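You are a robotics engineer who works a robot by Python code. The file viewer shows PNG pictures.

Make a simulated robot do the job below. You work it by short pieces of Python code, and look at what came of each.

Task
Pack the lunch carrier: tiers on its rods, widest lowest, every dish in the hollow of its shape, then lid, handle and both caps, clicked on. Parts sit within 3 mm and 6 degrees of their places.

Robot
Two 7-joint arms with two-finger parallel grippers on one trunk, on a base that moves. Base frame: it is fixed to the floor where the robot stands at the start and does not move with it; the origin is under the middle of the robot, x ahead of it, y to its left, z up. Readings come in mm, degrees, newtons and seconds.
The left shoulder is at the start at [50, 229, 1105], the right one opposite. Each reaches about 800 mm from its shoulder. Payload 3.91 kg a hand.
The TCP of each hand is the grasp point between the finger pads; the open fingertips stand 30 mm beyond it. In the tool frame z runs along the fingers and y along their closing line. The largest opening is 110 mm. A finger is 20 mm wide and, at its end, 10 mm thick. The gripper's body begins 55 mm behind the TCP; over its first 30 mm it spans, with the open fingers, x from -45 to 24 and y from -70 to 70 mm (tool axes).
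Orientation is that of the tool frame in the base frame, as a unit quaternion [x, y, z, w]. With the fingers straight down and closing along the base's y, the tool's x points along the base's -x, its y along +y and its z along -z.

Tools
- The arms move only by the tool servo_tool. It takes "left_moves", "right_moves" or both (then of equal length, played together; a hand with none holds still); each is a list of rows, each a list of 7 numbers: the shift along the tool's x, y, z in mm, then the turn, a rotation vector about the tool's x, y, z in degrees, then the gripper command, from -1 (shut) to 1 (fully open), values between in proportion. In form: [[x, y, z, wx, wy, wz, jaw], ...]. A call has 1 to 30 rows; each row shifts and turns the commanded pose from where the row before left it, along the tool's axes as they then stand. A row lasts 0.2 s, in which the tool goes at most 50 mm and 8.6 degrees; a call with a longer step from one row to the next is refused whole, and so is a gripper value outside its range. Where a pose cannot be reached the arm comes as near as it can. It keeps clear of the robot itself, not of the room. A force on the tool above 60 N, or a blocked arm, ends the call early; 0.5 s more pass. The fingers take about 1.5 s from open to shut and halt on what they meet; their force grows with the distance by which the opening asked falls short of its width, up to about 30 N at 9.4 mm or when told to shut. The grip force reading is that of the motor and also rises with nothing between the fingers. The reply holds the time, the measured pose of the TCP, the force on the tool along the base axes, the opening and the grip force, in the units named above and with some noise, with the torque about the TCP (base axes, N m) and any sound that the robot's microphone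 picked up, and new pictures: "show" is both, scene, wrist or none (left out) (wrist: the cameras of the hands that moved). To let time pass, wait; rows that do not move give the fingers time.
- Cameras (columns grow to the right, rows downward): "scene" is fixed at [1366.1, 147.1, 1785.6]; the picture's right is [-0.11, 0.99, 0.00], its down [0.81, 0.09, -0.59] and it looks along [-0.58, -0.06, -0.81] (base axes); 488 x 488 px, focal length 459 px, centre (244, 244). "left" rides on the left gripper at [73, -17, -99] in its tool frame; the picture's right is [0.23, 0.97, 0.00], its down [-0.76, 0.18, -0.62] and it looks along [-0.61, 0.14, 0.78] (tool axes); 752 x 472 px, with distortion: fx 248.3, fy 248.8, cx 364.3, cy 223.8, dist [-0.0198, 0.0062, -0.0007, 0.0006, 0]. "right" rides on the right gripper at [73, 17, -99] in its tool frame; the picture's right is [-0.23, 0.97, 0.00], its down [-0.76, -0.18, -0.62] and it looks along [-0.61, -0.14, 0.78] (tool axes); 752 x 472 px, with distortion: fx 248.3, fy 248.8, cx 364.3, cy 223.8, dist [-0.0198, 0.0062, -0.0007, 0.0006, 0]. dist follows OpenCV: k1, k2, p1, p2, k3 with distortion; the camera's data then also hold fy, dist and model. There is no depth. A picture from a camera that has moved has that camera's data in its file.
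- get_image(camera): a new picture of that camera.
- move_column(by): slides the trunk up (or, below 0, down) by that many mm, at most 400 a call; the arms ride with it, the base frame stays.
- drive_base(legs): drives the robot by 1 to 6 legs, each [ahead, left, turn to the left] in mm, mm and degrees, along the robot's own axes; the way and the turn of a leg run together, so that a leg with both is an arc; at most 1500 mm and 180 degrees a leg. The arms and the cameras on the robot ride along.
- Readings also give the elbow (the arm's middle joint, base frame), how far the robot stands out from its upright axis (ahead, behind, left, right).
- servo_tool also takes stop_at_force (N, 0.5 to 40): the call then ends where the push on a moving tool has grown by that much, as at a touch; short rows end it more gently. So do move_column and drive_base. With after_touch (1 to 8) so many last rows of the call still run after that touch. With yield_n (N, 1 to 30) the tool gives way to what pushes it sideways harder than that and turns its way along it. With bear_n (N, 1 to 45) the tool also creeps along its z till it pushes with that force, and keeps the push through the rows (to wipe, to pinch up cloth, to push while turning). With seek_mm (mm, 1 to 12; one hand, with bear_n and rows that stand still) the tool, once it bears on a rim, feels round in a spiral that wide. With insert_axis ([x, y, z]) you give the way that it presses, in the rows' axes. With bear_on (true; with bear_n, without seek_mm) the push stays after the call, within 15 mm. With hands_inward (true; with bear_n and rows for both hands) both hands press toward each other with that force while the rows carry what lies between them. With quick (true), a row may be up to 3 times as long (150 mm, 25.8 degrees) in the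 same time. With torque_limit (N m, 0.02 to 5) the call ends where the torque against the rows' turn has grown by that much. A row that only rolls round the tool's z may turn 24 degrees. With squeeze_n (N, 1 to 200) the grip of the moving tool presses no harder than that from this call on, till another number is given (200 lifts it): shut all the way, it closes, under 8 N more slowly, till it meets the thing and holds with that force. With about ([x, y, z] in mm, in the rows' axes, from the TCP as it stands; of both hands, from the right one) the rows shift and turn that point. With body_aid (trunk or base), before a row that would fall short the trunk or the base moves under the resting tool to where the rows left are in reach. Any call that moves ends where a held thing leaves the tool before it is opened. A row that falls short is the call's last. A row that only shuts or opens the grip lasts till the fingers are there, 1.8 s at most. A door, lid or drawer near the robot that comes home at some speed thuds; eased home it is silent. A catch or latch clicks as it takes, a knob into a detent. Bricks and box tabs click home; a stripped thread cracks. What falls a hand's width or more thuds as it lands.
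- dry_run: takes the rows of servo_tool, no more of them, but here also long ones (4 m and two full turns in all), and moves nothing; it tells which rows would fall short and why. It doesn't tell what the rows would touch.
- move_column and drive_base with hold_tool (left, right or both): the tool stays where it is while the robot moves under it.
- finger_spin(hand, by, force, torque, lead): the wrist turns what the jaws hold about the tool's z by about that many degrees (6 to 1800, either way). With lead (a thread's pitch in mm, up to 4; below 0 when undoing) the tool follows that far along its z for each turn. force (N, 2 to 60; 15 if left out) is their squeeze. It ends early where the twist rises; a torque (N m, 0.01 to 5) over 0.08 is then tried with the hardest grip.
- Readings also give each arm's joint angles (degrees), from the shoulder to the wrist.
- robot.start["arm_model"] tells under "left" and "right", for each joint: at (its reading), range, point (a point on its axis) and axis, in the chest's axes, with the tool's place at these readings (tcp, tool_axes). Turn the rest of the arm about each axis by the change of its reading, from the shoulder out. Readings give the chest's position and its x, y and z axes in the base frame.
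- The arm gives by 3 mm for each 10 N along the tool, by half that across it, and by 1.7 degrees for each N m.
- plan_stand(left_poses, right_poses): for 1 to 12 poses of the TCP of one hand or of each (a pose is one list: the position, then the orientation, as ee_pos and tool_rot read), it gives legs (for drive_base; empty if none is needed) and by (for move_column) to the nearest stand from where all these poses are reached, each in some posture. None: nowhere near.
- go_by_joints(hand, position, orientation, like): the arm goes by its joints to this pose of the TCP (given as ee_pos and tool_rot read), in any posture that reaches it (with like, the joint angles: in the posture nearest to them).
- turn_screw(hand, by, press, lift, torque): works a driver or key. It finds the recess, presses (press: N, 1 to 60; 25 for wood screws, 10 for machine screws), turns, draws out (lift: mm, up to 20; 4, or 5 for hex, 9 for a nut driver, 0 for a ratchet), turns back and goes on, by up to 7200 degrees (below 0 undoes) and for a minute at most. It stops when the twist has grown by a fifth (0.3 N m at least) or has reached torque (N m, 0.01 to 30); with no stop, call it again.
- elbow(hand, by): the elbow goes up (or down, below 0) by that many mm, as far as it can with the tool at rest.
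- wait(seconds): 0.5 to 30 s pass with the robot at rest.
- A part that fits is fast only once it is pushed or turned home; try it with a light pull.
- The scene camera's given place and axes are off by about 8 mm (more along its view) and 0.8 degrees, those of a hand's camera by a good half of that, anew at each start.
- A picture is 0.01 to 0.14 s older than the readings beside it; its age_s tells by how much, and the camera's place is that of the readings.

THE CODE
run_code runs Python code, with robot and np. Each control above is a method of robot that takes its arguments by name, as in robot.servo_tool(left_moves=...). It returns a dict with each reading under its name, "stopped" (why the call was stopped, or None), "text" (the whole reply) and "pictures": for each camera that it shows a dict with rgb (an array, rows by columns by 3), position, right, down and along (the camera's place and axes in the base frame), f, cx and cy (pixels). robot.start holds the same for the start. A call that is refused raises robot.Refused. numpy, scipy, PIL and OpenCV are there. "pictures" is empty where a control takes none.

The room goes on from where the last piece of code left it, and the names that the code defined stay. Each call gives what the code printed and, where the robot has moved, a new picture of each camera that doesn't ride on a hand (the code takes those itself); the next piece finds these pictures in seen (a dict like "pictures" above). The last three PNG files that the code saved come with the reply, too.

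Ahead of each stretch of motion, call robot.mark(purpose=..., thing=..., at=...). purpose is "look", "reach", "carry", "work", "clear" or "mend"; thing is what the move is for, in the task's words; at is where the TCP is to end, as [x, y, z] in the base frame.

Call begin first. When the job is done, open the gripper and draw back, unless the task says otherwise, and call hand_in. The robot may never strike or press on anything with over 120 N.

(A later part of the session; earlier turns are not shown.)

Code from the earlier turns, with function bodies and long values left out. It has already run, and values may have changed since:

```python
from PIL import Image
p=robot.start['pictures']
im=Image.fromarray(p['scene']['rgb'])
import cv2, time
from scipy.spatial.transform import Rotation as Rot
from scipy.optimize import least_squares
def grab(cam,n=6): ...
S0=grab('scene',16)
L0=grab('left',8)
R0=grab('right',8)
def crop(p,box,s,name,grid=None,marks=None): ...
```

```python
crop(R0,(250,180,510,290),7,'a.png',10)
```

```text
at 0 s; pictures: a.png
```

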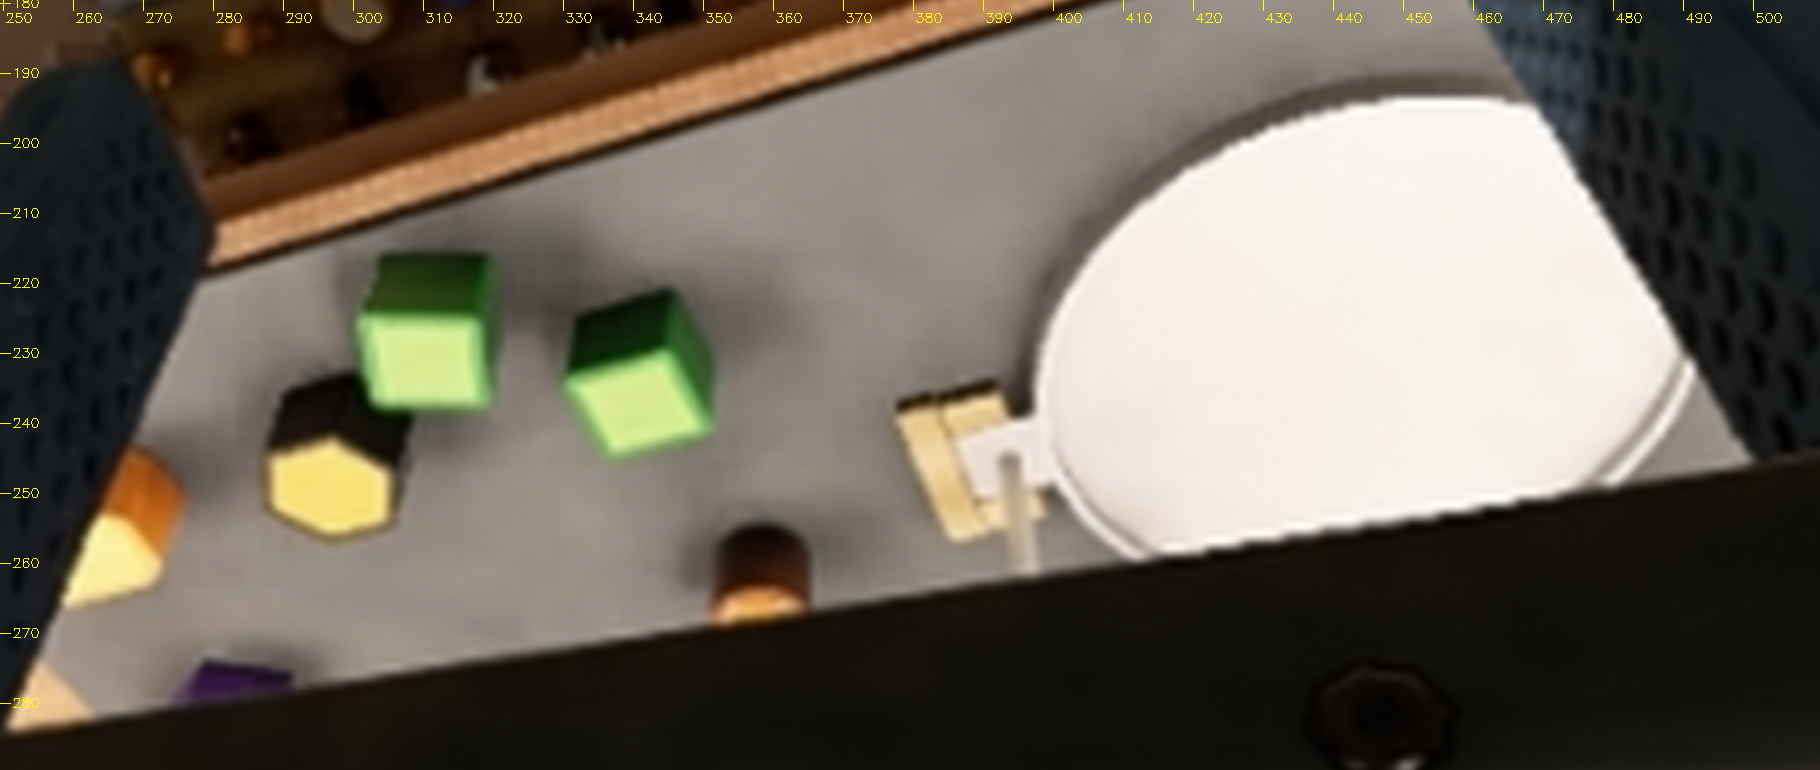

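```python
CORR={'scene':np.zeros(6),'left':np.zeros(6),'right':np.zeros(6)}
def campose(p,corr=None):
    c=(corr or CORR)[p['cam']]
    R=np.array([p['right'],p['down'],p['along']]).T
    u,_,vt=np.linalg.svd(R); R=u@vt
    return np.array(p['position'])+R@c[:3], R@Rot.from_rotvec(np.radians(c[3:6])).as_matrix()
def proj(p,X,corr=None):
    t,R=campose(p,corr); X=np.asarray(X,float); Y=(X-t)@R
    x=Y[...,0]/Y[...,2]; y=Y[...,1]/Y[...,2]
    if 'dist' in p:
        k1,k2,p1,p2,k3=p['dist']; r2=x*x+y*y; d=1+k1*r2+k2*r2*r2
        x,y=x*d+2*p1*x*y+p2*(r2+2*x*x), y*d+p1*(r2+2*y*y)+2*p2*x*y
    return np.stack([p['f']*x+p['cx']+PO,p.get('fy',p['f'])*y+p['cy']+PO],-1)
PO=-0.5
def ray(p,uv,corr=None):
    t,R=campose(p,corr); uv=np.asarray(uv,float)
    xd=(uv[...,0]-p['cx']-PO)/p['f']; yd=(uv[...,1]-p['cy']-PO)/p.get('fy',p['f']); x,y=xd.copy(),yd.copy()
    if 'dist' in p:
        k1,k2,p1,p2,k3=p['dist']
        for i in range(12):
            r2=x*x+y*y; d=1+k1*r2+k2*r2*r2
            x,y=(xd-2*p1*x*y-p2*(r2+2*x*x))/d,(yd-p1*(r2+2*y*y)-2*p2*x*y)/d
    d=np.stack([x,y,np.ones_like(x)],-1)@R.T
    return t,d/np.linalg.norm(d,axis=-1,keepdims=True)
def onz(p,uv,z,corr=None):
    t,d=ray(p,uv,corr); return t+d*((z-t[2])/d[...,2])[...,None]
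def tri(obs,corr=None):
    A=np.zeros((3,3));b=np.zeros(3)
    for p,uv in obs:
        t,d=ray(p,uv,corr); M=np.eye(3)-np.outer(d,d); A+=M;b+=M@t
    return np.linalg.solve(A,b)
OB={'g1':[(S0,(147.4,220.2)),(L0,(113.6,185.1)),(R0,(310.4,231.3))],
'g2':[(S0,(163.4,229.4)),(L0,(146.3,201.2)),(R0,(340.7,237.0))],
'hexR':[(S0,(127.9,230.6)),(L0,(98.3,197.7)),(R0,(296.9,249.1))],
'diaR':[(S0,(84.2,259.8)),(L0,(75.8,229.8))],
'rodRb':[(S0,(194.5,257.5)),(R0,(393.9,245.3))],
'matR':[(S0,(78.8,220.7)),(L0,(11.8,157.9))],
'matL':[(S0,(390.1,218.4)),(L0,(446.8,194.1))],
'red1':[(S0,(296.4,222.1)),(L0,(319.9,205.9)),(R0,(548.3,168.6))],
'diaL':[(S0,(340.1,228.6)),(L0,(373.9,218.9)),(R0,(629.1,157.9))],
'red2':[(S0,(377.4,227.6)),(L0,(419.1,222.1)),(R0,(712.4,134.6))],
'hexL':[(S0,(307.9,257.8)),(L0,(329.3,247.7))],
'barL':[(S0,(344.9,257.4)),(L0,(369.1,250.3)),(R0,(613.8,206.3))],
'yh':[(S0,(386.7,285.2)),(R0,(659.8,240.1))]}
def BA(OB,same=(),verbose=True):
    names=list(OB); X0=np.array([tri(OB[n]) for n in names])
    def un(x): return {'scene':x[:6],'left':x[6:12],'right':x[12:18]},x[18:].reshape(-1,3)
    def f(x):
        c,X=un(x); r=[]
        for i,n in enumerate(names):
            for p,uv in OB[n]: r+=list((proj(p,X[i],c)-uv)/0.35)
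        for grp in same:
            z=np.array([X[names.index(n),2] for n in grp]); r+=list((z-z.mean())/0.2)
        r+=list(c['scene']/[5,5,8,.5,.5,.5])+list(c['left']/[2.5,2.5,4,.3,.3,.3])+list(c['right']/[2.5,2.5,4,.3,.3,.3])
        return np.array(r)
    s=least_squares(f,np.r_[CORR['scene'],CORR['left'],CORR['right'],X0.ravel()])
    c,X=un(s.x)
    if verbose:
        print(c, s.cost)
        for i,n in enumerate(names): print(n,X[i].round(1),[ (proj(p,X[i],c)-uv).round(1).tolist() for p,uv in OB[n]])
    return c,dict(zip(names,X))
np.set_printoptions(precision=2,suppress=True,linewidth=160)
for n in OB: print(n,tri(OB[n]))
c,PT=BA(OB,[('g1','g2'),('hexR','hexL'),('diaR','diaL'),('matR','matL'),('red1','red2')])
```

```text
g1 [ 612.35 -207.05  814.96]
g2 [ 639.81 -156.68  813.95]
hexR [ 651.87 -250.57  813.89]
diaR [ 761.49 -326.79  821.08]
rodRb [703.72 -63.3  784.82]
matR [ 617.87 -395.65  792.27]
matL [511.75 464.2  777.65]
red1 [577.56 198.1  809.48]
diaL [587.13 317.27 808.01]
red2 [573.74 417.69 808.39]
hexL [693.83 234.65 814.96]
barL [681.57 328.42 809.74]
yh [766.52 425.8  827.99]
{'scene': array([-3.75, -0.22,  0.15,  0.3 , -0.56, -0.3 ]), 'left': array([ 0.18, -1.15, -4.62,  0.4 , -0.17,  0.49]), 'right': array([ 1.64,  0.84,  4.03, -0.27,  0.31, -0.25])} 10.51825193391292
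g1 [ 611.1 -214.3  814.6] [[-0.2, -0.1], [0.1, 0.1], [-0.0, -0.2]]
g2 [ 637.9 -162.9  814.5] [[0.1, 0.1], [-0.2, -0.1], [0.2, 0.0]]
hexR [ 650.9 -257.6  813.7] [[0.0, -0.3], [0.0, -0.0], [0.0, 0.2]]
diaR [ 757.1 -344.   814.2] [[-0.1, -0.0], [0.1, -0.1]]
rodRb [703.4 -68.8 792.1] [[-0.0, -0.0], [0.0, -0.0]]
matR [ 611.9 -415.7  783.8] [[0.2, 0.3], [-0.1, -0.1]]
matL [503.8 452.2 783.8] [[-0.1, -0.1], [0.1, 0.1]]
red1 [572.  190.1 814.9] [[0.1, -0.2], [0.1, 0.2], [-0.1, -0.0]]
diaL [580.7 307.7 814.1] [[0.1, -0.1], [-0.1, -0.0], [0.0, 0.1]]
red2 [567.2 406.6 814.9] [[-0.1, 0.0], [0.1, -0.0], [-0.0, 0.0]]
hexL [686.5 225.1 813.8] [[0.0, 0.2], [-0.0, -0.2]]
barL [674.2 319.5 814.9] [[0.2, -0.1], [-0.0, 0.0], [-0.1, 0.0]]
yh [759.2 413.5 834.1] [[-0.2, 0.2], [0.1, -0.0]]
at 0 s; pictures: none, as the robot has not moved
```

```python
CORR.update(c)
def ortho(p,z,box,s,name=None,grid=20,marks=None,corr=None):
    # view from the robot: up = +x, left = +y
    x0,x1,y0,y1=box
    H=int((x1-x0)*s);W=int((y1-y0)*s)
    xs=x1-(np.arange(H)+.5)/s; ys=y1-(np.arange(W)+.5)/s
    X=np.stack([np.repeat(xs[:,None],W,1),np.repeat(ys[None],H,0),np.full((H,W),z)],-1)
    uv=proj(p,X,corr).astype(np.float32)
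    b=np.clip(cv2.remap(np.asarray(p['rgb'],np.float32),uv[...,0],uv[...,1],cv2.INTER_CUBIC),0,255).astype(np.uint8).copy()
    if grid:
        for x in range(int(np.ceil(x0/grid))*grid,int(x1),grid):
            Y=int((x1-x)*s); cv2.line(b,(0,Y),(10,Y),(255,255,0),1); cv2.putText(b,str(x),(12,Y+4),0,0.45,(255,255,0),1)
        for y in range(int(np.ceil(y0/grid))*grid,int(y1),grid):
            Xx=int((y1-y)*s); cv2.line(b,(Xx,0),(Xx,10),(255,255,0),1); cv2.putText(b,str(y),(Xx-12,22),0,0.4,(255,255,0),1)
    if marks is not None:
        for m in marks:
            m=np.atleast_2d(m); pts=np.stack([(y1-m[:,1])*s-.5,(x1-m[:,0])*s-.5],-1)
            if len(pts)==1: cv2.drawMarker(b,tuple(int(round(v)) for v in pts[0]),(255,0,255),cv2.MARKER_CROSS,9,1)
            else: cv2.polylines(b,[np.round(pts*16).astype(np.int32)],False,(255,0,255),1,cv2.LINE_AA,4)
    if name: Image.fromarray(b).save(name)
    return b
ortho(S0,834,(480,1200,-440,540),2,'a.png',40)
def pa(X,Y): return np.array([50+(X+.5)/8-.5,195+(Y+.5)/8-.5])
def pb(X,Y): return np.array([230+(X+.5)/8-.5,195+(Y+.5)/8-.5])
def pc(X,Y): return np.array([60+(X+.5)/4.5-.5,360+(Y+.5)/4.5-.5])
for n,a,b,z in [('green',pa(553,744),pa(121,1349),834),('pink',pa(1250,739),pa(895,1342),834),('blue',pb(558,731),pb(288,1335),834),('yellow',pb(1257,725),pb(1064,1328),834),('handle',pc(129,173),pc(561,169),787),('lid',pc(1003,178),pc(1440,175),787),('rods',pa(1160,503),pb(353,497),792)]:
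    A=onz(S0,a,z);B=onz(S0,b,z); print(n,A,B,(A+B)/2,np.linalg.norm(A-B),np.degrees(np.arctan2(*(B-A)[1::-1])))
for z in [960,980,1000,1020]:
    print(z,onz(S0,pa(1091,80),z),onz(S0,pb(386,72),z))
print('caps',onz(S0,pa(705,725),805),onz(S0,pc(1685,260),805))
print('brown',onz(S0,pa(882,518),814),onz(S0,pc(586,249),814))
```

```text
green [ 838.37 -225.27  834.  ] [1036.22 -289.08  834.  ] [ 937.3  -257.17  834.  ] 207.88046728717296 -17.877477987512556
pink [812.86 -17.39 834.  ] [1010.32  -81.62  834.  ] [911.59 -49.5  834.  ] 207.64190734491922 -18.019131629814257
blue [784.56 205.6  834.  ] [982.58 141.72 834.  ] [883.57 173.66 834.  ] 208.0681977309379 -17.877935546094687
yellow [758.62 414.08 834.  ] [956.61 349.8  834.  ] [857.62 381.94 834.  ] 208.1601644740362 -17.988223191215543
handle [1090.06 -232.42  787.  ] [1064.26  -26.11  787.  ] [1077.16 -129.26  787.  ] 207.91631940948292 97.12671643527986
lid [1044.12  185.45  787.  ] [1018.61  393.46  787.  ] [1031.37  289.45  787.  ] 209.5612528701309 96.99031401304438
rods [703.1  -68.63 792.  ] [677.22 137.51 792.  ] [690.16  34.44 792.  ] 207.75900583719388 97.15517260681571
960 [667.16 -80.49 960.  ] [639.5 136.3 960. ]
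980 [684.09 -75.07 980.  ] [657.11 136.47 980.  ]
1000 [ 701.03  -69.65 1000.  ] [ 674.71  136.64 1000.  ]
1020 [ 717.96  -64.22 1020.  ] [ 692.32  136.81 1020.  ]
caps [ 810.25 -191.4   805.  ] [1051.3   498.41  805.  ]
brown [ 733.6  -151.37  814.  ] [1107.02   -3.14  814.  ]
at 0 s; pictures: a.png
```

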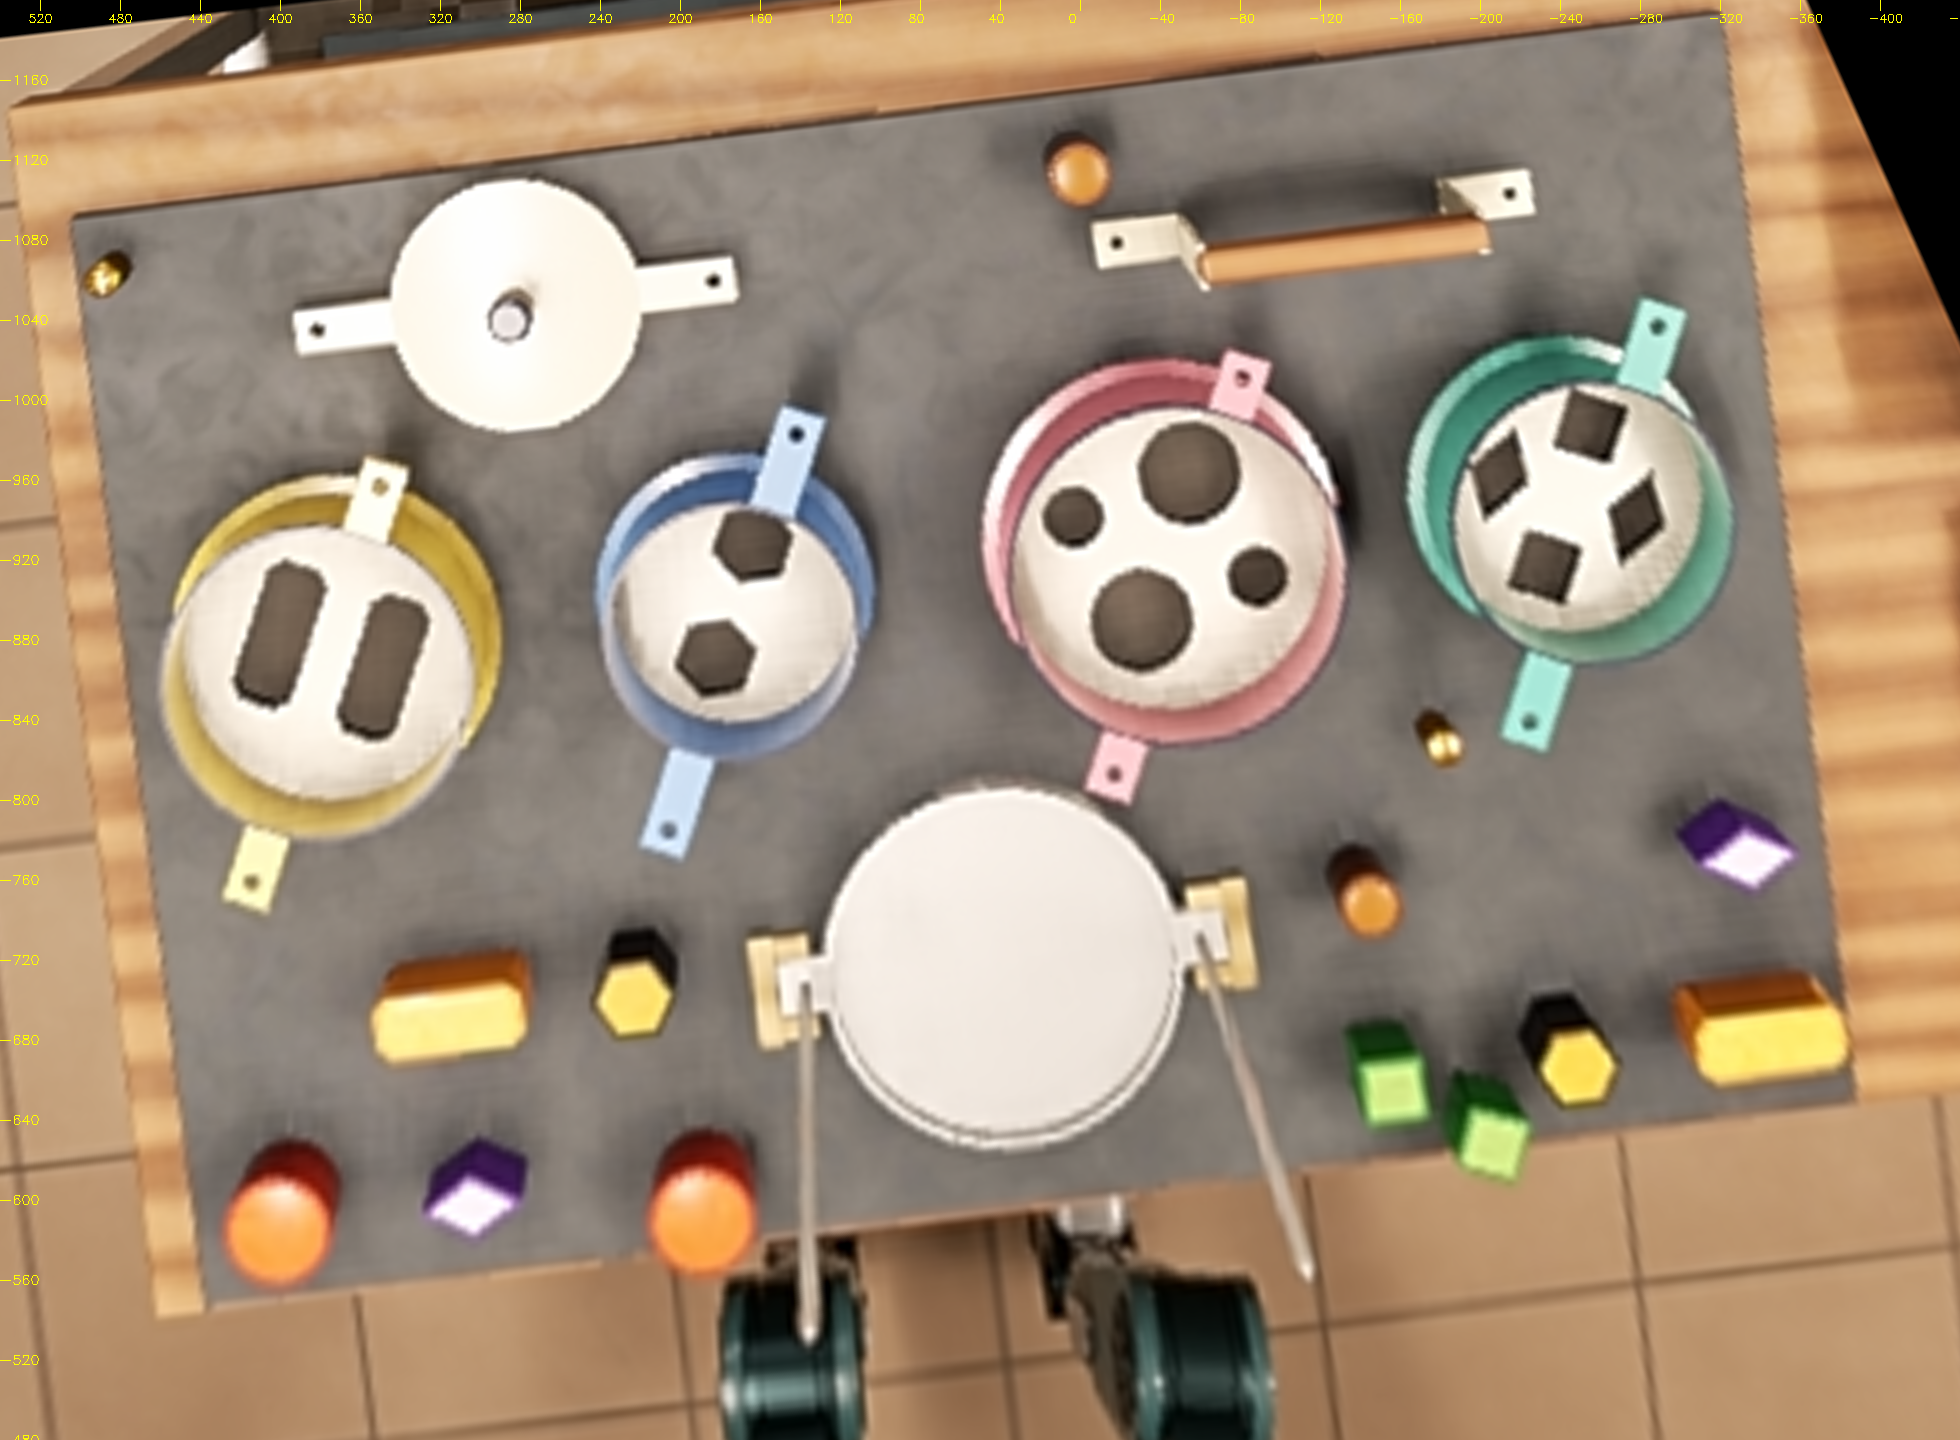

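```python
def Rz(a): return Rot.from_euler('z',a,degrees=True).as_matrix()
R_DOWN=np.array([[-1,0,0],[0,1,0],[0,0,-1.]])
def ori(yaw,tilt=0):
    # yaw of the whole hand about z; tilt>0: fingers lean away from the camera side (forward at yaw 0)
    return Rz(yaw)@Rot.from_euler('y',-tilt,degrees=True).as_matrix()@R_DOWN
def pose7(p,R): return list(map(float,p))+list(map(float,Rot.from_matrix(R).as_quat()))
print(ori(0,30)[:,2])
for n,h,p,R in [('brownfar','right',(1107,-3,830),ori(7)),('brownfar t30','right',(1107,-3,830),ori(7,30)),('brownfar t60','right',(1107,-3,810),ori(7,60)),('lid','left',(1031,289,830),ori(7)),('cap','left',(1051,498,820),ori(7)),('handle','right',(1077,-129,860),ori(97)),('pink','right',(885,-129,845),ori(-18)),('carrier','right',(690,34,1030),ori(7))]:
    r=robot.plan_stand(**{h+'_poses':[pose7(p,R)]}); print(n,r['text'])
ortho(S0,0,(-900,1200,-1200,1400),0.6,'a.png',200)
crop(S0,(150,0,380,240),6,'b.png',10)
ortho(L0,0,(-300,2000,-800,2000),0.5,'c.png',200)
```

```text
[ 0.5   0.   -0.87]
brownfar legs: None
by: None
brownfar t30 legs: [[225.0, 75.0, 0.0], [0.0, 0.0, 60.0]]
by: -100.0
brownfar t60 legs: [[225.0, 75.0, 0.0], [0.0, 0.0, 60.0]]
by: -200.0
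lid legs: [[750.0, 825.0, 0.0], [0.0, 0.0, -90.0]]
by: -100.0
cap legs: [[600.0, 825.0, 0.0], [0.0, 0.0, -60.0]]
by: 0.0
handle legs: None
by: None
pink legs: [[225.0, 0.0, 0.0], [0.0, 0.0, 30.0]]
by: 0.0
carrier legs: [[225.0, 75.0, 0.0]]
by: 0.0
at 0 s; pictures: scene, a.png, b.png, c.png
```

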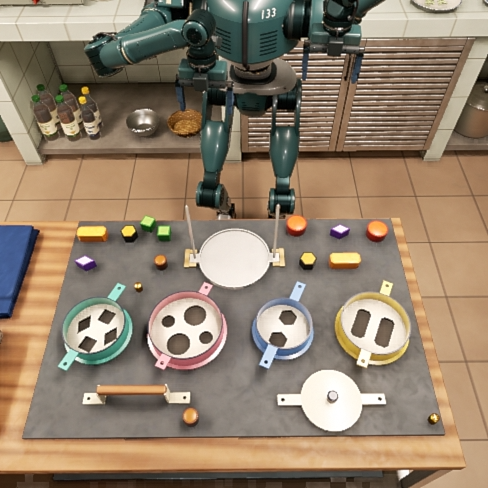

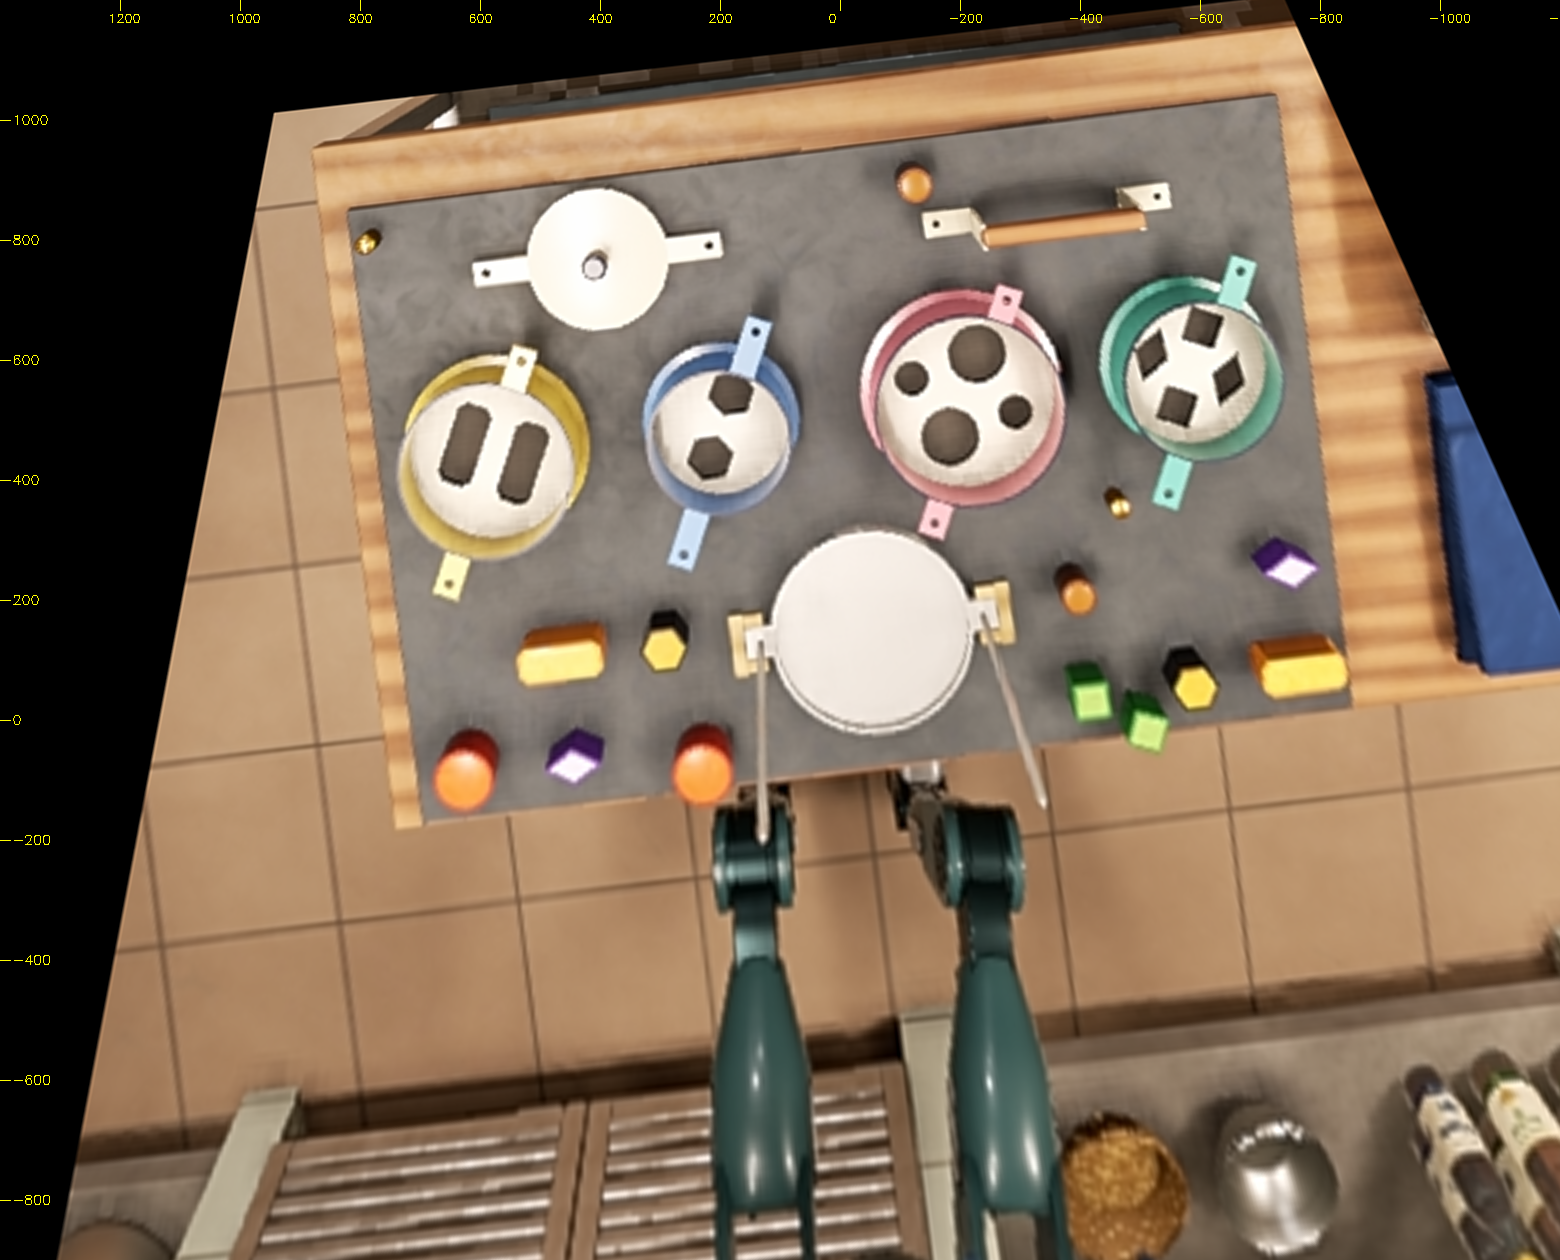

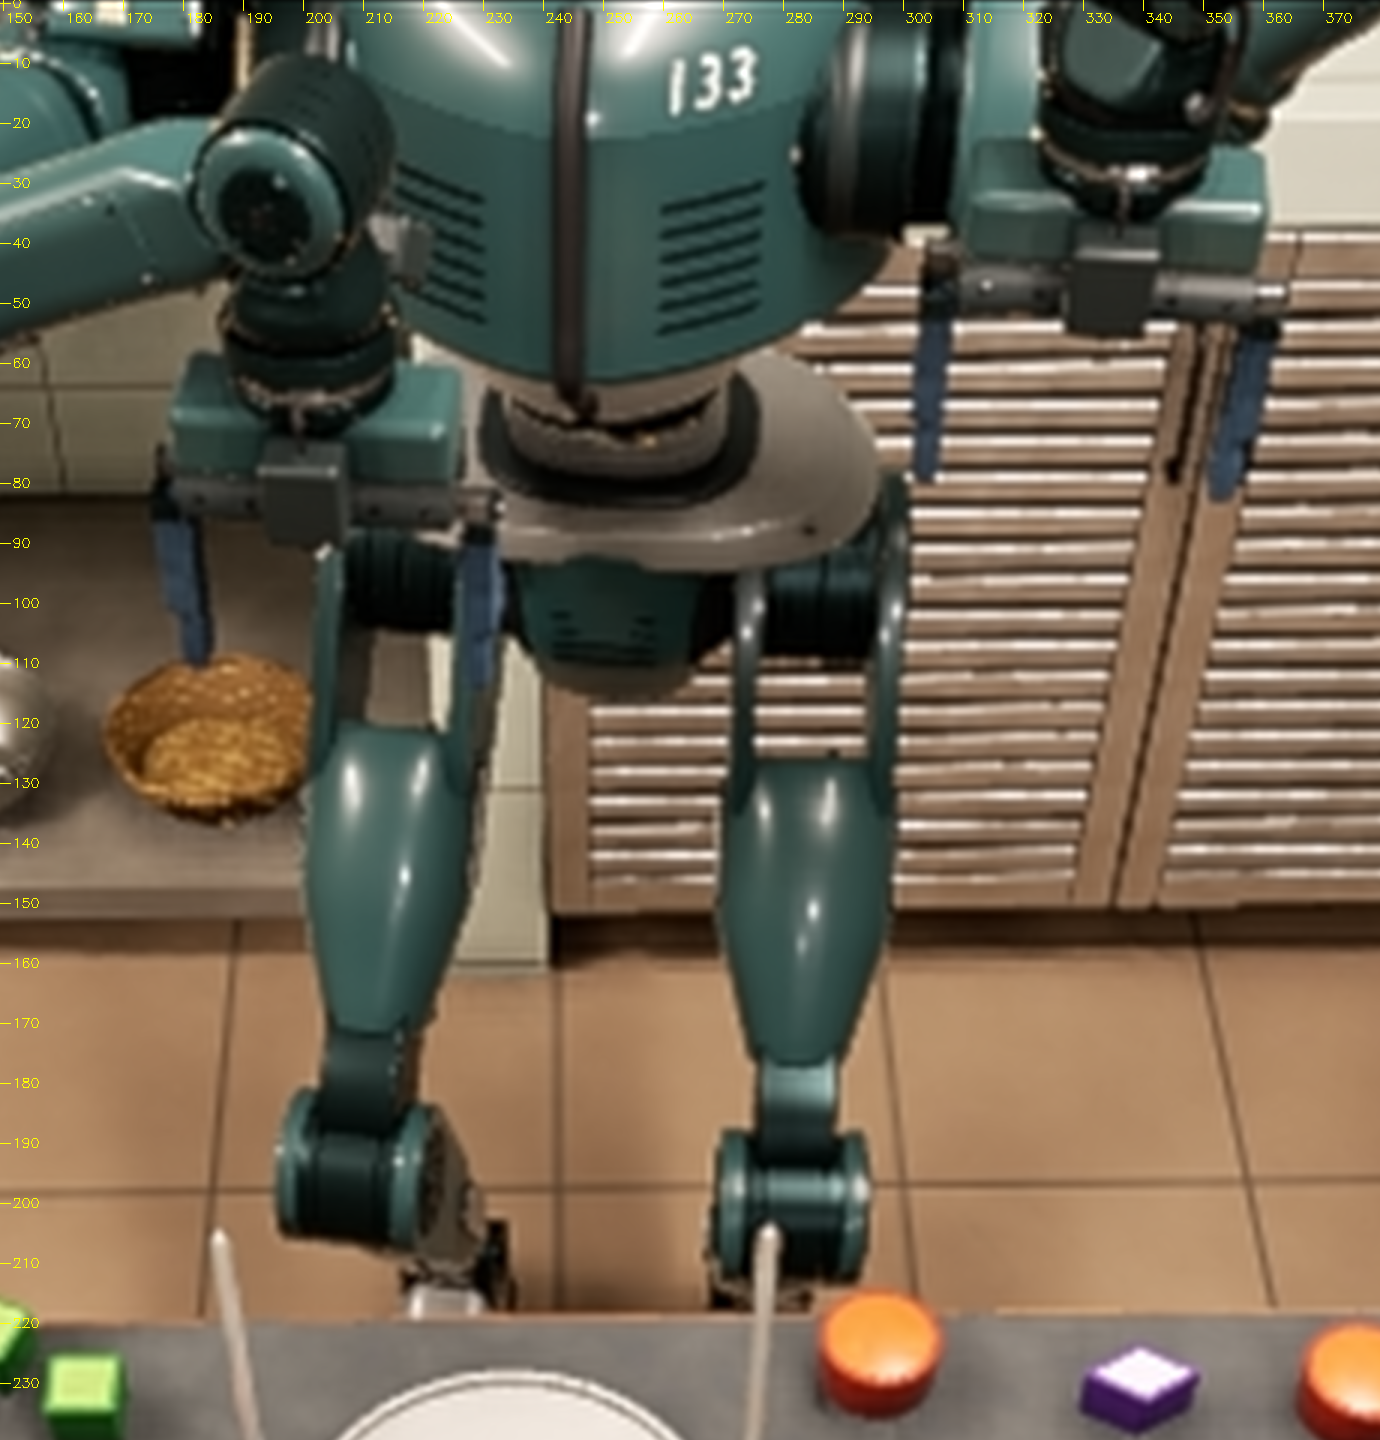

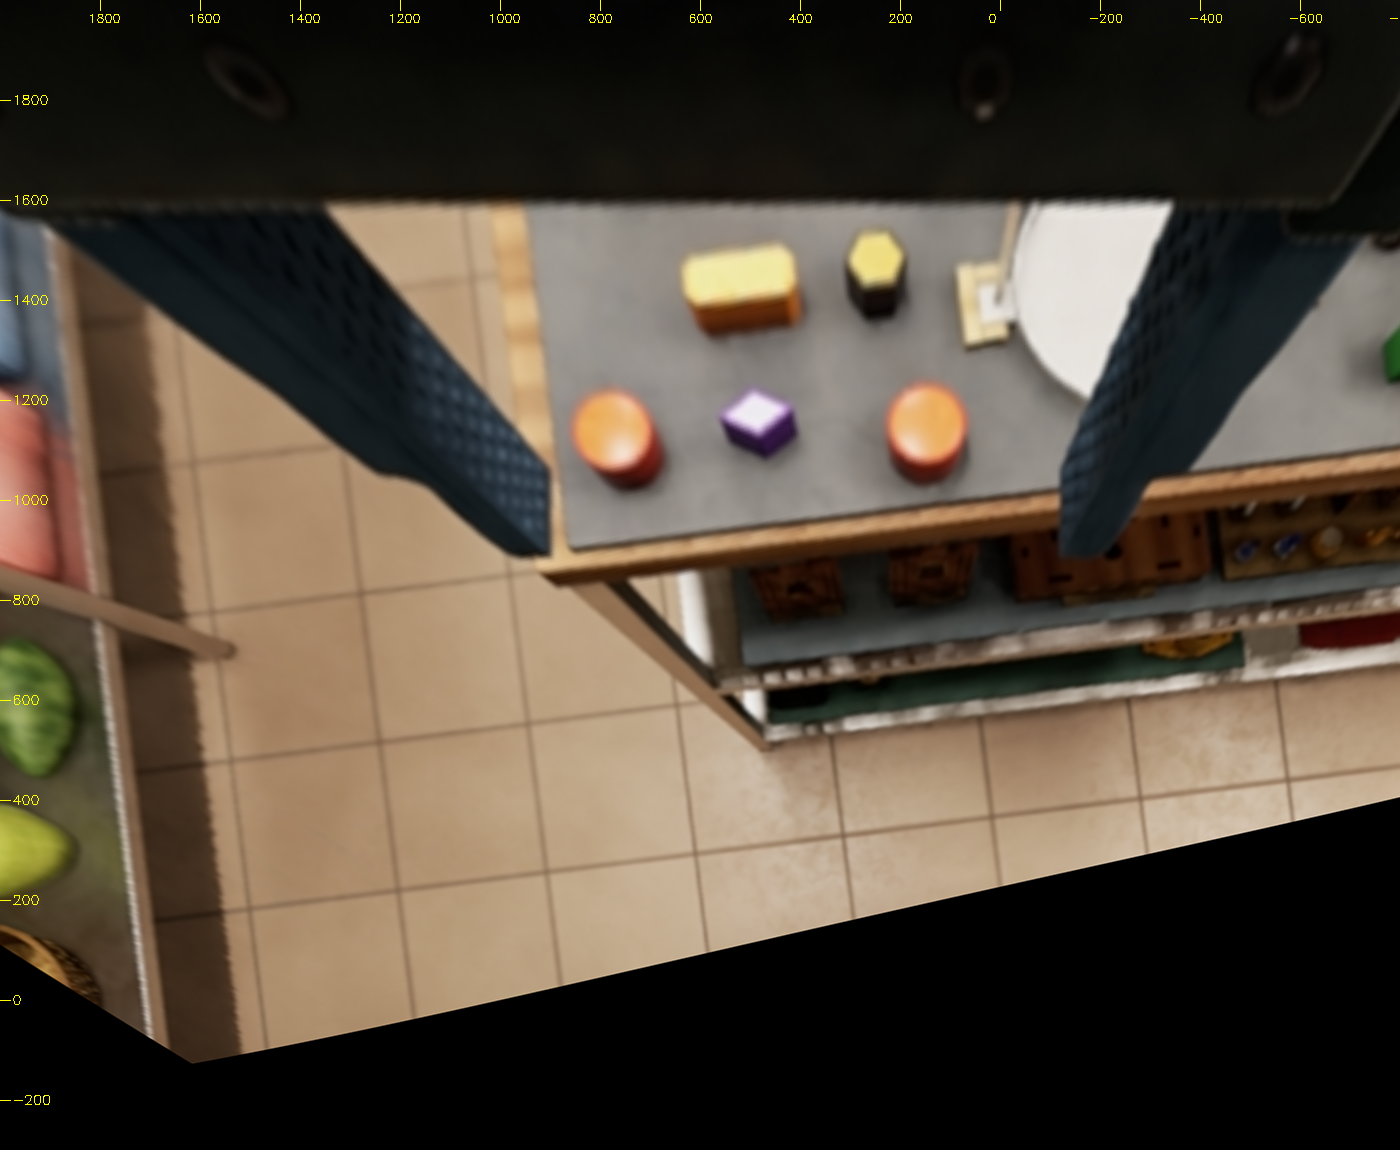

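```python
TH=7.1
U=np.array([np.cos(np.radians(TH)),np.sin(np.radians(TH)),0]);V=np.array([-U[1],U[0],0]);Z=np.array([0,0,1.])
def W(u,v,z=0): return U*u+V*v+Z*z
def UV(p): p=np.asarray(p); return np.array([p[...,:2]@U[:2],p[...,:2]@V[:2]]).T
t0=time.time()
res=set()
for h in ['right','left']:
  for v in [-500,-300,-150,0,150]:
    for u in [850,900,950,1000,1040,1070]:
        r=robot.plan_stand(**{h+'_poses':[pose7(W(u,v,830),ori(7+(30 if h=='right' else -30)))]})
        if r['legs']:
            l=np.array(r['legs']); s=l.sum(0); print(h,u,v,s,r['by'],UV(s[:2]).round(0),s[2]-7.4)
        else: print(h,u,v,r['legs'])
        if time.time()-t0>200: break
print(time.time()-t0)
```

```text
right 850 -500 [ 225. -225.   60.] 0.0 [ 195. -251.] 52.6
right 900 -500 [ 225. -300.   60.] -100.0 [ 186. -326.] 52.6
right 950 -500 [ 300. -525.   90.] 0.0 [ 233. -558.] 82.6
right 1000 -500 [ 300. -525.   90.] -100.0 [ 233. -558.] 82.6
right 1040 -500 [ 300. -525.   90.] -100.0 [ 233. -558.] 82.6
right 1070 -500 None
right 850 -300 [225.   0.  30.] -100.0 [223. -28.] 22.6
right 900 -300 [225. -75.  60.] 0.0 [ 214. -102.] 52.6
right 950 -300 [225. -75.  60.] -100.0 [ 214. -102.] 52.6
right 1000 -300 [ 225. -150.   90.] -100.0 [ 205. -177.] 82.6
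right 1040 -300 None
right 1070 -300 None
right 850 -150 [225.  75.  30.] 0.0 [233.  47.] 22.6
right 900 -150 [225.   0.  60.] 0.0 [223. -28.] 52.6
right 950 -150 [225.   0.  60.] -100.0 [223. -28.] 52.6
right 1000 -150 [225.   0.  60.] -100.0 [223. -28.] 52.6
right 1040 -150 None
right 1070 -150 None
right 850 0 [150.  75.  60.] 0.0 [158.  56.] 52.6
right 900 0 [225.   0.  60.] 0.0 [223. -28.] 52.6
right 950 0 [225.  75.  60.] -100.0 [233.  47.] 52.6
right 1000 0 [750. 825.   0.] -100.0 [846. 726.] -7.4
right 1040 0 [750. 825.   0.] -100.0 [846. 726.] -7.4
right 1070 0 [750. 825.   0.] -100.0 [846. 726.] -7.4
right 850 150 [225.  75.  60.] 0.0 [233.  47.] 52.6
right 900 150 [225.  75.  60.] -100.0 [233.  47.] 52.6
right 950 150 [225.  75.  90.] -100.0 [233.  47.] 82.6
right 1000 150 [600. 825.   0.] 0.0 [697. 745.] -7.4
right 1040 150 [600. 825.   0.] 0.0 [697. 745.] -7.4
right 1070 150 [675. 825.   0.] 0.0 [772. 735.] -7.4
left 850 -500 [ 300. -525.  -30.] 0.0 [ 233. -558.] -37.4
left 900 -500 [ 300. -525.  -30.] -100.0 [ 233. -558.] -37.4
left 950 -500 [ 300. -525.  -60.] -100.0 [ 233. -558.] -67.4
left 1000 -500 [ 300. -525.  -60.] -100.0 [ 233. -558.] -67.4
left 1040 -500 [ 300. -525.  -60.] -100.0 [ 233. -558.] -67.4
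left 1070 -500 None
left 850 -300 [225. -75. -60.] 0.0 [ 214. -102.] -67.4
left 900 -300 [ 225. -225.  -60.] 0.0 [ 195. -251.] -67.4
left 950 -300 [ 225. -225.  -60.] -100.0 [ 195. -251.] -67.4
left 1000 -300 [225. -75. -90.] -100.0 [ 214. -102.] -97.4
left 1040 -300 None
left 1070 -300 None
left 850 -150 [ 225. -150.  -30.] 0.0 [ 205. -177.] -37.4
left 900 -150 [225.   0. -60.] 0.0 [223. -28.] -67.4
left 950 -150 [225. -75. -60.] -100.0 [ 214. -102.] -67.4
left 1000 -150 [225. -75. -60.] -100.0 [ 214. -102.] -67.4
left 1040 -150 None
left 1070 -150 None
left 850 0 [225.   0. -30.] 0.0 [223. -28.] -37.4
left 900 0 [225.   0. -60.] 0.0 [223. -28.] -67.4
left 950 0 [225.  75. -60.] -100.0 [233.  47.] -67.4
left 1000 0 [225.  75. -60.] -100.0 [233.  47.] -67.4
left 1040 0 None
left 1070 0 None
left 850 150 [225.   0. -30.] 0.0 [223. -28.] -37.4
left 900 150 [225.  75. -30.] -100.0 [233.  47.] -37.4
left 950 150 [225.  75. -60.] -100.0 [233.  47.] -67.4
left 1000 150 [225.  75. -60.] -100.0 [233.  47.] -67.4
left 1040 150 [225.  75. -60.] -100.0 [233.  47.] -67.4
left 1070 150 [750. 825. -90.] -100.0 [846. 726.] -97.4
32.63629078865051
at 0 s; pictures: scene
```

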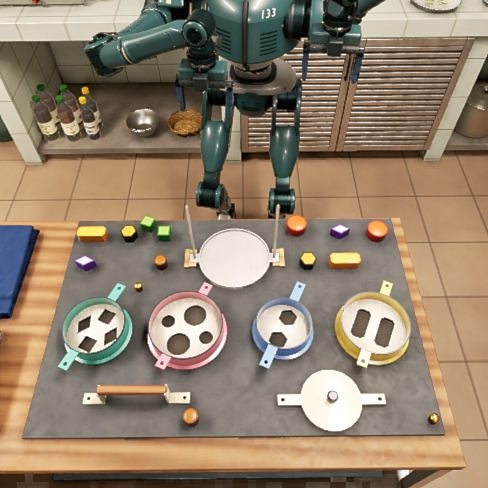

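```python
AM=robot.start['arm_model']
def fk(h,q):
    m=AM[h]; R=np.eye(3); t=np.zeros(3); pts=[]
    for i in range(7):
        p=np.array(m['point'][i]); a=np.array(m['axis'][i]); a=a/np.linalg.norm(a)
        pts.append(R@p+t)
        th=np.radians(q[i]-m['at'][i]); K=np.array([[0,-a[2],a[1]],[a[2],0,-a[0]],[-a[1],a[0],0]])
        Ri=np.eye(3)+np.sin(th)*K+(1-np.cos(th))*K@K
        t=R@(p-Ri@p)+t; R=R@Ri
    return R@np.array(m['tcp'])+t, R@np.array(m['tool_axes']).T, np.array(pts)
def ik(h,p,R,q0,wq=0.02):
    lo,hi=np.array(AM[h]['range']).T
    def f(q):
        P,RR,_=fk(h,q); return np.r_[P-p,np.degrees(Rot.from_matrix(R.T@RR).as_rotvec())*3,(q-q0)*wq]
    s=least_squares(f,np.clip(q0,lo+.1,hi-.1),bounds=(lo,hi),max_nfev=60)
    return s.x,np.linalg.norm(s.fun[:6])
for h in ['left','right']:
    q=np.array(AM[h]['at'])
    for e in [2,10,20,40,144]:
        q[3]=e; P,R,pts=fk(h,q); print(h,e,np.linalg.norm(pts[5]-pts[1]).round(1),end='; ')
    print()
r=robot.dry_run(right_moves=[[-100,0,100,0,0,0,1],[-400,0,0,0,0,0,1]]); print(r)
def reach(h,uvz,yaw,tilt,stand,q0=None):
    u0,v0,hd,zc=stand
    Rb=Rz(TH+hd); c=W(u0,v0,zc)
    p=Rb.T@(W(*uvz)-c); R=Rb.T@ori(TH+yaw,tilt)
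    out=[]
    rng=np.random.default_rng(0); lo,hi=np.array(AM[h]['range']).T
    seeds=[np.array(AM[h]['at'])]+[rng.uniform(lo,hi) for i in range(10)]
    for s in seeds:
        q,e=ik(h,p,R,s,0.002)
        if e<1: 
            pts=fk(h,q)[2]@Rb.T+c; out.append((q.round(0),UV(pts[3]).round(0),pts[3,2].round(0)))
    return out
A=(240,-51,0,1105)
for n,h,p,y in [('pink pick','right',(863,-238,839),-25),('pink top','right',(605,-51,1070),-90),('pink down','right',(605,-51,848),-90)]:
    print(n)
    for o in reach(h,p,y,0,A): print('  ',o)
```

```text
left 2 610.7; left 10 611.2; left 20 607.7; left 40 587.0; left 144 226.7; 
right 2 610.7; right 10 611.2; right 20 607.7; right 40 587.0; right 144 226.7; 
{'stopped': None, 'text': 'right hand would fall short: row 2 (row 2: the arm is stretched; short by 275.0 mm and 0.0 degrees; no clear posture reaches the last pose from here; it does with the base 450.0 mm ahead and 0.0 to the left; with body_aid the robot looks for a place from which the rows are in reach)', 'right hand would fall short': 'row 2 (row 2: the arm is stretched; short by 275.0 mm and 0.0 degrees; no clear posture reaches the last pose from here; it does with the base 450.0 mm ahead and 0.0 to the left; with body_aid the robot looks for a place from which the rows are in reach)', 'pictures': {}}
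pink pick
   (array([  79.,   18.,  -81.,   45., -101.,   86., -128.]), array([ 587., -355.]), np.float64(1052.0))
   (array([  99.,   11., -139.,   45.,  133.,  -66.,   46.]), array([ 596., -324.]), np.float64(1137.0))
   (array([ 101.,  -17.,  147.,   45., -140.,  -64.,   15.]), array([ 588., -201.]), np.float64(1145.0))
   (array([  94.,  -23.,  123.,   45., -116.,  -72.,    9.]), array([ 582., -174.]), np.float64(1115.0))
   (array([  72.,   15.,  -62.,   45., -118.,   93., -131.]), array([ 582., -345.]), np.float64(1021.0))
   (array([  76.,   17.,  -72.,   45., -110.,   90., -129.]), array([ 584., -351.]), np.float64(1036.0))
   (array([  83.,   18.,  -92.,   45.,  -92.,   83., -128.]), array([ 589., -356.]), np.float64(1068.0))
   (array([  63.,  -14.,   24.,   45.,  -29., -102.,   18.]), array([ 567., -214.]), np.float64(981.0))
   (array([  65.,  -18.,   37.,   45.,  139.,  100., -166.]), array([ 567., -196.]), np.float64(993.0))
pink top
   (array([111.,  16., -84., 101., -68.,  97.,  -3.]), array([ 573., -347.]), np.float64(1215.0))
   (array([ 148.,    6., -126.,  101.,  -31.,   67.,  -28.]), array([ 463., -295.]), np.float64(1363.0))
   (array([113.,  16., -87., 101., -66.,  95.,  -4.]), array([ 568., -348.]), np.float64(1226.0))
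pink down
   (array([  70.,   16.,  -81.,  107., -108.,   98.,   -2.]), array([ 575., -348.]), np.float64(1002.0))
   (array([ 129.,  -11., -144.,  107.,  -42.,   32.,  -20.]), array([ 533., -208.]), np.float64(1284.0))
   (array([  65.,   15.,  -77.,  107., -112.,  102.,   -4.]), array([ 568., -344.]), np.float64(981.0))
at 0 s; pictures: scene
```

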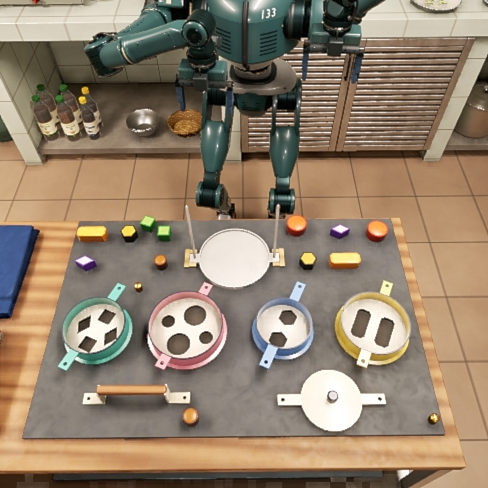

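```python
ST=dict(robot.start)
def upd(r):
    global ST
    if 'left_ee_pos' in r: ST=r
    return r
def pos(h): return np.array(ST[h+'_ee_pos'],float)
def rot(h): return Rot.from_quat(ST[h+'_tool_rot']).as_matrix()
def yawof(R): 
    return (np.degrees(np.arctan2(-R[0,1],R[1,1]))-TH+180)%360-180
def show(h):
    p=pos(h);R=rot(h); e=np.array(ST[h+'_elbow'])
    print(h,'uv',UV(p).round(1),'z',p[2],'yaw',round(yawof(R),2),'zaxis',R[:,2].round(3).tolist(),'F',ST[h+'_ft_force'],'M',ST[h+'_moment'],'w',ST[h+'_grip_width'],ST[h+'_gripper_force'],'q',ST[h+'_joint angles'],'elb',UV(e).round(0),e[2],'stop',ST['stopped'],'t',ST['t'])
def leg_to(u,v,hd):
    x,y,a=ST['robot x, y, heading']; d=W(u,v)-np.array([x,y,0]); turn=TH+hd-a
    b=Rz(-(a+turn/2))@d
    t=np.radians(turn)
    k=(t/2)/np.sin(t/2) if abs(t)>1e-3 else 1
    return [float(b[0]*k),float(b[1]*k),float(turn)]
robot.mark(purpose='reach',thing='widest (pink) tier',at=W(863,-238,839).tolist())
r=upd(robot.move_column(by=65)); print(r['text'])
lg=leg_to(240,-51,0); print(lg)
r=upd(robot.drive_base(legs=[lg])); print(r['text'])
show('left');show('right'); print(UV(ST['robot x, y, heading'][:2]))
S1=grab('scene',8); L1=grab('left',8); R1=grab('right',8)
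crop(L1,(0,0,752,320),2.5,'a.png',50);crop(R1,(0,0,752,320),2.5,'b.png',50)
```

```text
t: 1.4
left_ee_pos: [347.3, 231.7, 1204.3]
left_tool_rot: [-0.001, 1.0, 0.0, 0.0]
left_ft_force: [0.0, 0.3, 0.3]
left_moment: [0.01, 0.01, -0.01]
left_grip_width: 110.0
left_gripper_force: 0.0
left_joint angles: [-19.0, 133.1, 47.1, 112.5, 134.9, -90.8, 48.1]
left_elbow: [135.3, 442.4, 1374.4]
right_ee_pos: [410.7, -71.2, 1135.0]
right_tool_rot: [0.0, 1.0, 0.0, 0.0]
right_ft_force: [-0.3, 0.4, 0.0]
right_moment: [0.03, -0.03, 0.02]
right_grip_width: 109.7
right_gripper_force: 0.1
right_joint angles: [94.1, 23.1, -66.0, 99.7, -81.3, 114.4, -100.7]
right_elbow: [341.2, -336.5, 1198.5]
trunk travel left (down, up): [-390.0, 113.0]
robot x, y, heading: [-0.5, 0.5, -0.3]
stands out: [456.0, 295.0, 519.0, 399.0]
chest position: [1.5, 0.6, 1169.9]
chest axes: [[1.0, 0.0, -0.0002], [0.0, 1.0, 0.0], [0.0002, 0.0, 1.0]]
[243.42951969525467, -35.959703708588435, 7.3999999999999995]
t: 3.5
left_ee_pos: [559.3, 253.1, 1205.4]
left_tool_rot: [-0.063, 0.998, 0.0, 0.0]
left_ft_force: [0.7, -0.3, 0.4]
left_moment: [0.05, 0.06, 0.04]
left_grip_width: 110.0
left_gripper_force: 0.1
left_joint angles: [-18.9, 133.2, 47.2, 112.5, 135.0, -90.9, 48.0]
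left_elbow: [323.7, 436.0, 1374.5]
right_ee_pos: [661.4, -38.9, 1135.9]
right_tool_rot: [-0.063, 0.998, 0.0, 0.0]
right_ft_force: [0.8, 0.0, -1.4]
right_moment: [0.0, 0.05, 0.01]
right_grip_width: 109.7
right_gripper_force: 0.1
right_joint angles: [94.1, 23.0, -66.0, 99.7, -81.3, 114.4, -100.6]
right_elbow: [623.0, -310.9, 1199.2]
trunk travel left (down, up): [-390.0, 113.0]
robot x, y, heading: [246.9, -24.9, 7.2]
stands out: [456.0, 295.0, 518.0, 399.0]
chest position: [244.4, -21.4, 1169.1]
chest axes: [[0.9922, 0.125, -0.0004], [-0.125, 0.9922, 0.0001], [0.0005, 0.0, 1.0]]
left uv [586.3 182. ] z 1205.4 yaw 0.12 zaxis [0.0, 0.0, -1.0] F [0.7, -0.3, 0.4] M [0.05, 0.06, 0.04] w 110.0 0.1 q [-18.9, 133.2, 47.2, 112.5, 135.0, -90.9, 48.0] elb [375. 393.] 1374.5 stop None t 3.5
right uv [ 651.5 -120.4] z 1135.9 yaw 0.12 zaxis [0.0, 0.0, -1.0] F [0.8, 0.0, -1.4] M [0.0, 0.05, 0.01] w 109.7 0.1 q [94.1, 23.0, -66.0, 99.7, -81.3, 114.4, -100.6] elb [ 580. -386.] 1199.2 stop None t 3.5
[241.93 -55.23]
at 3 s; pictures: scene, a.png, b.png
```

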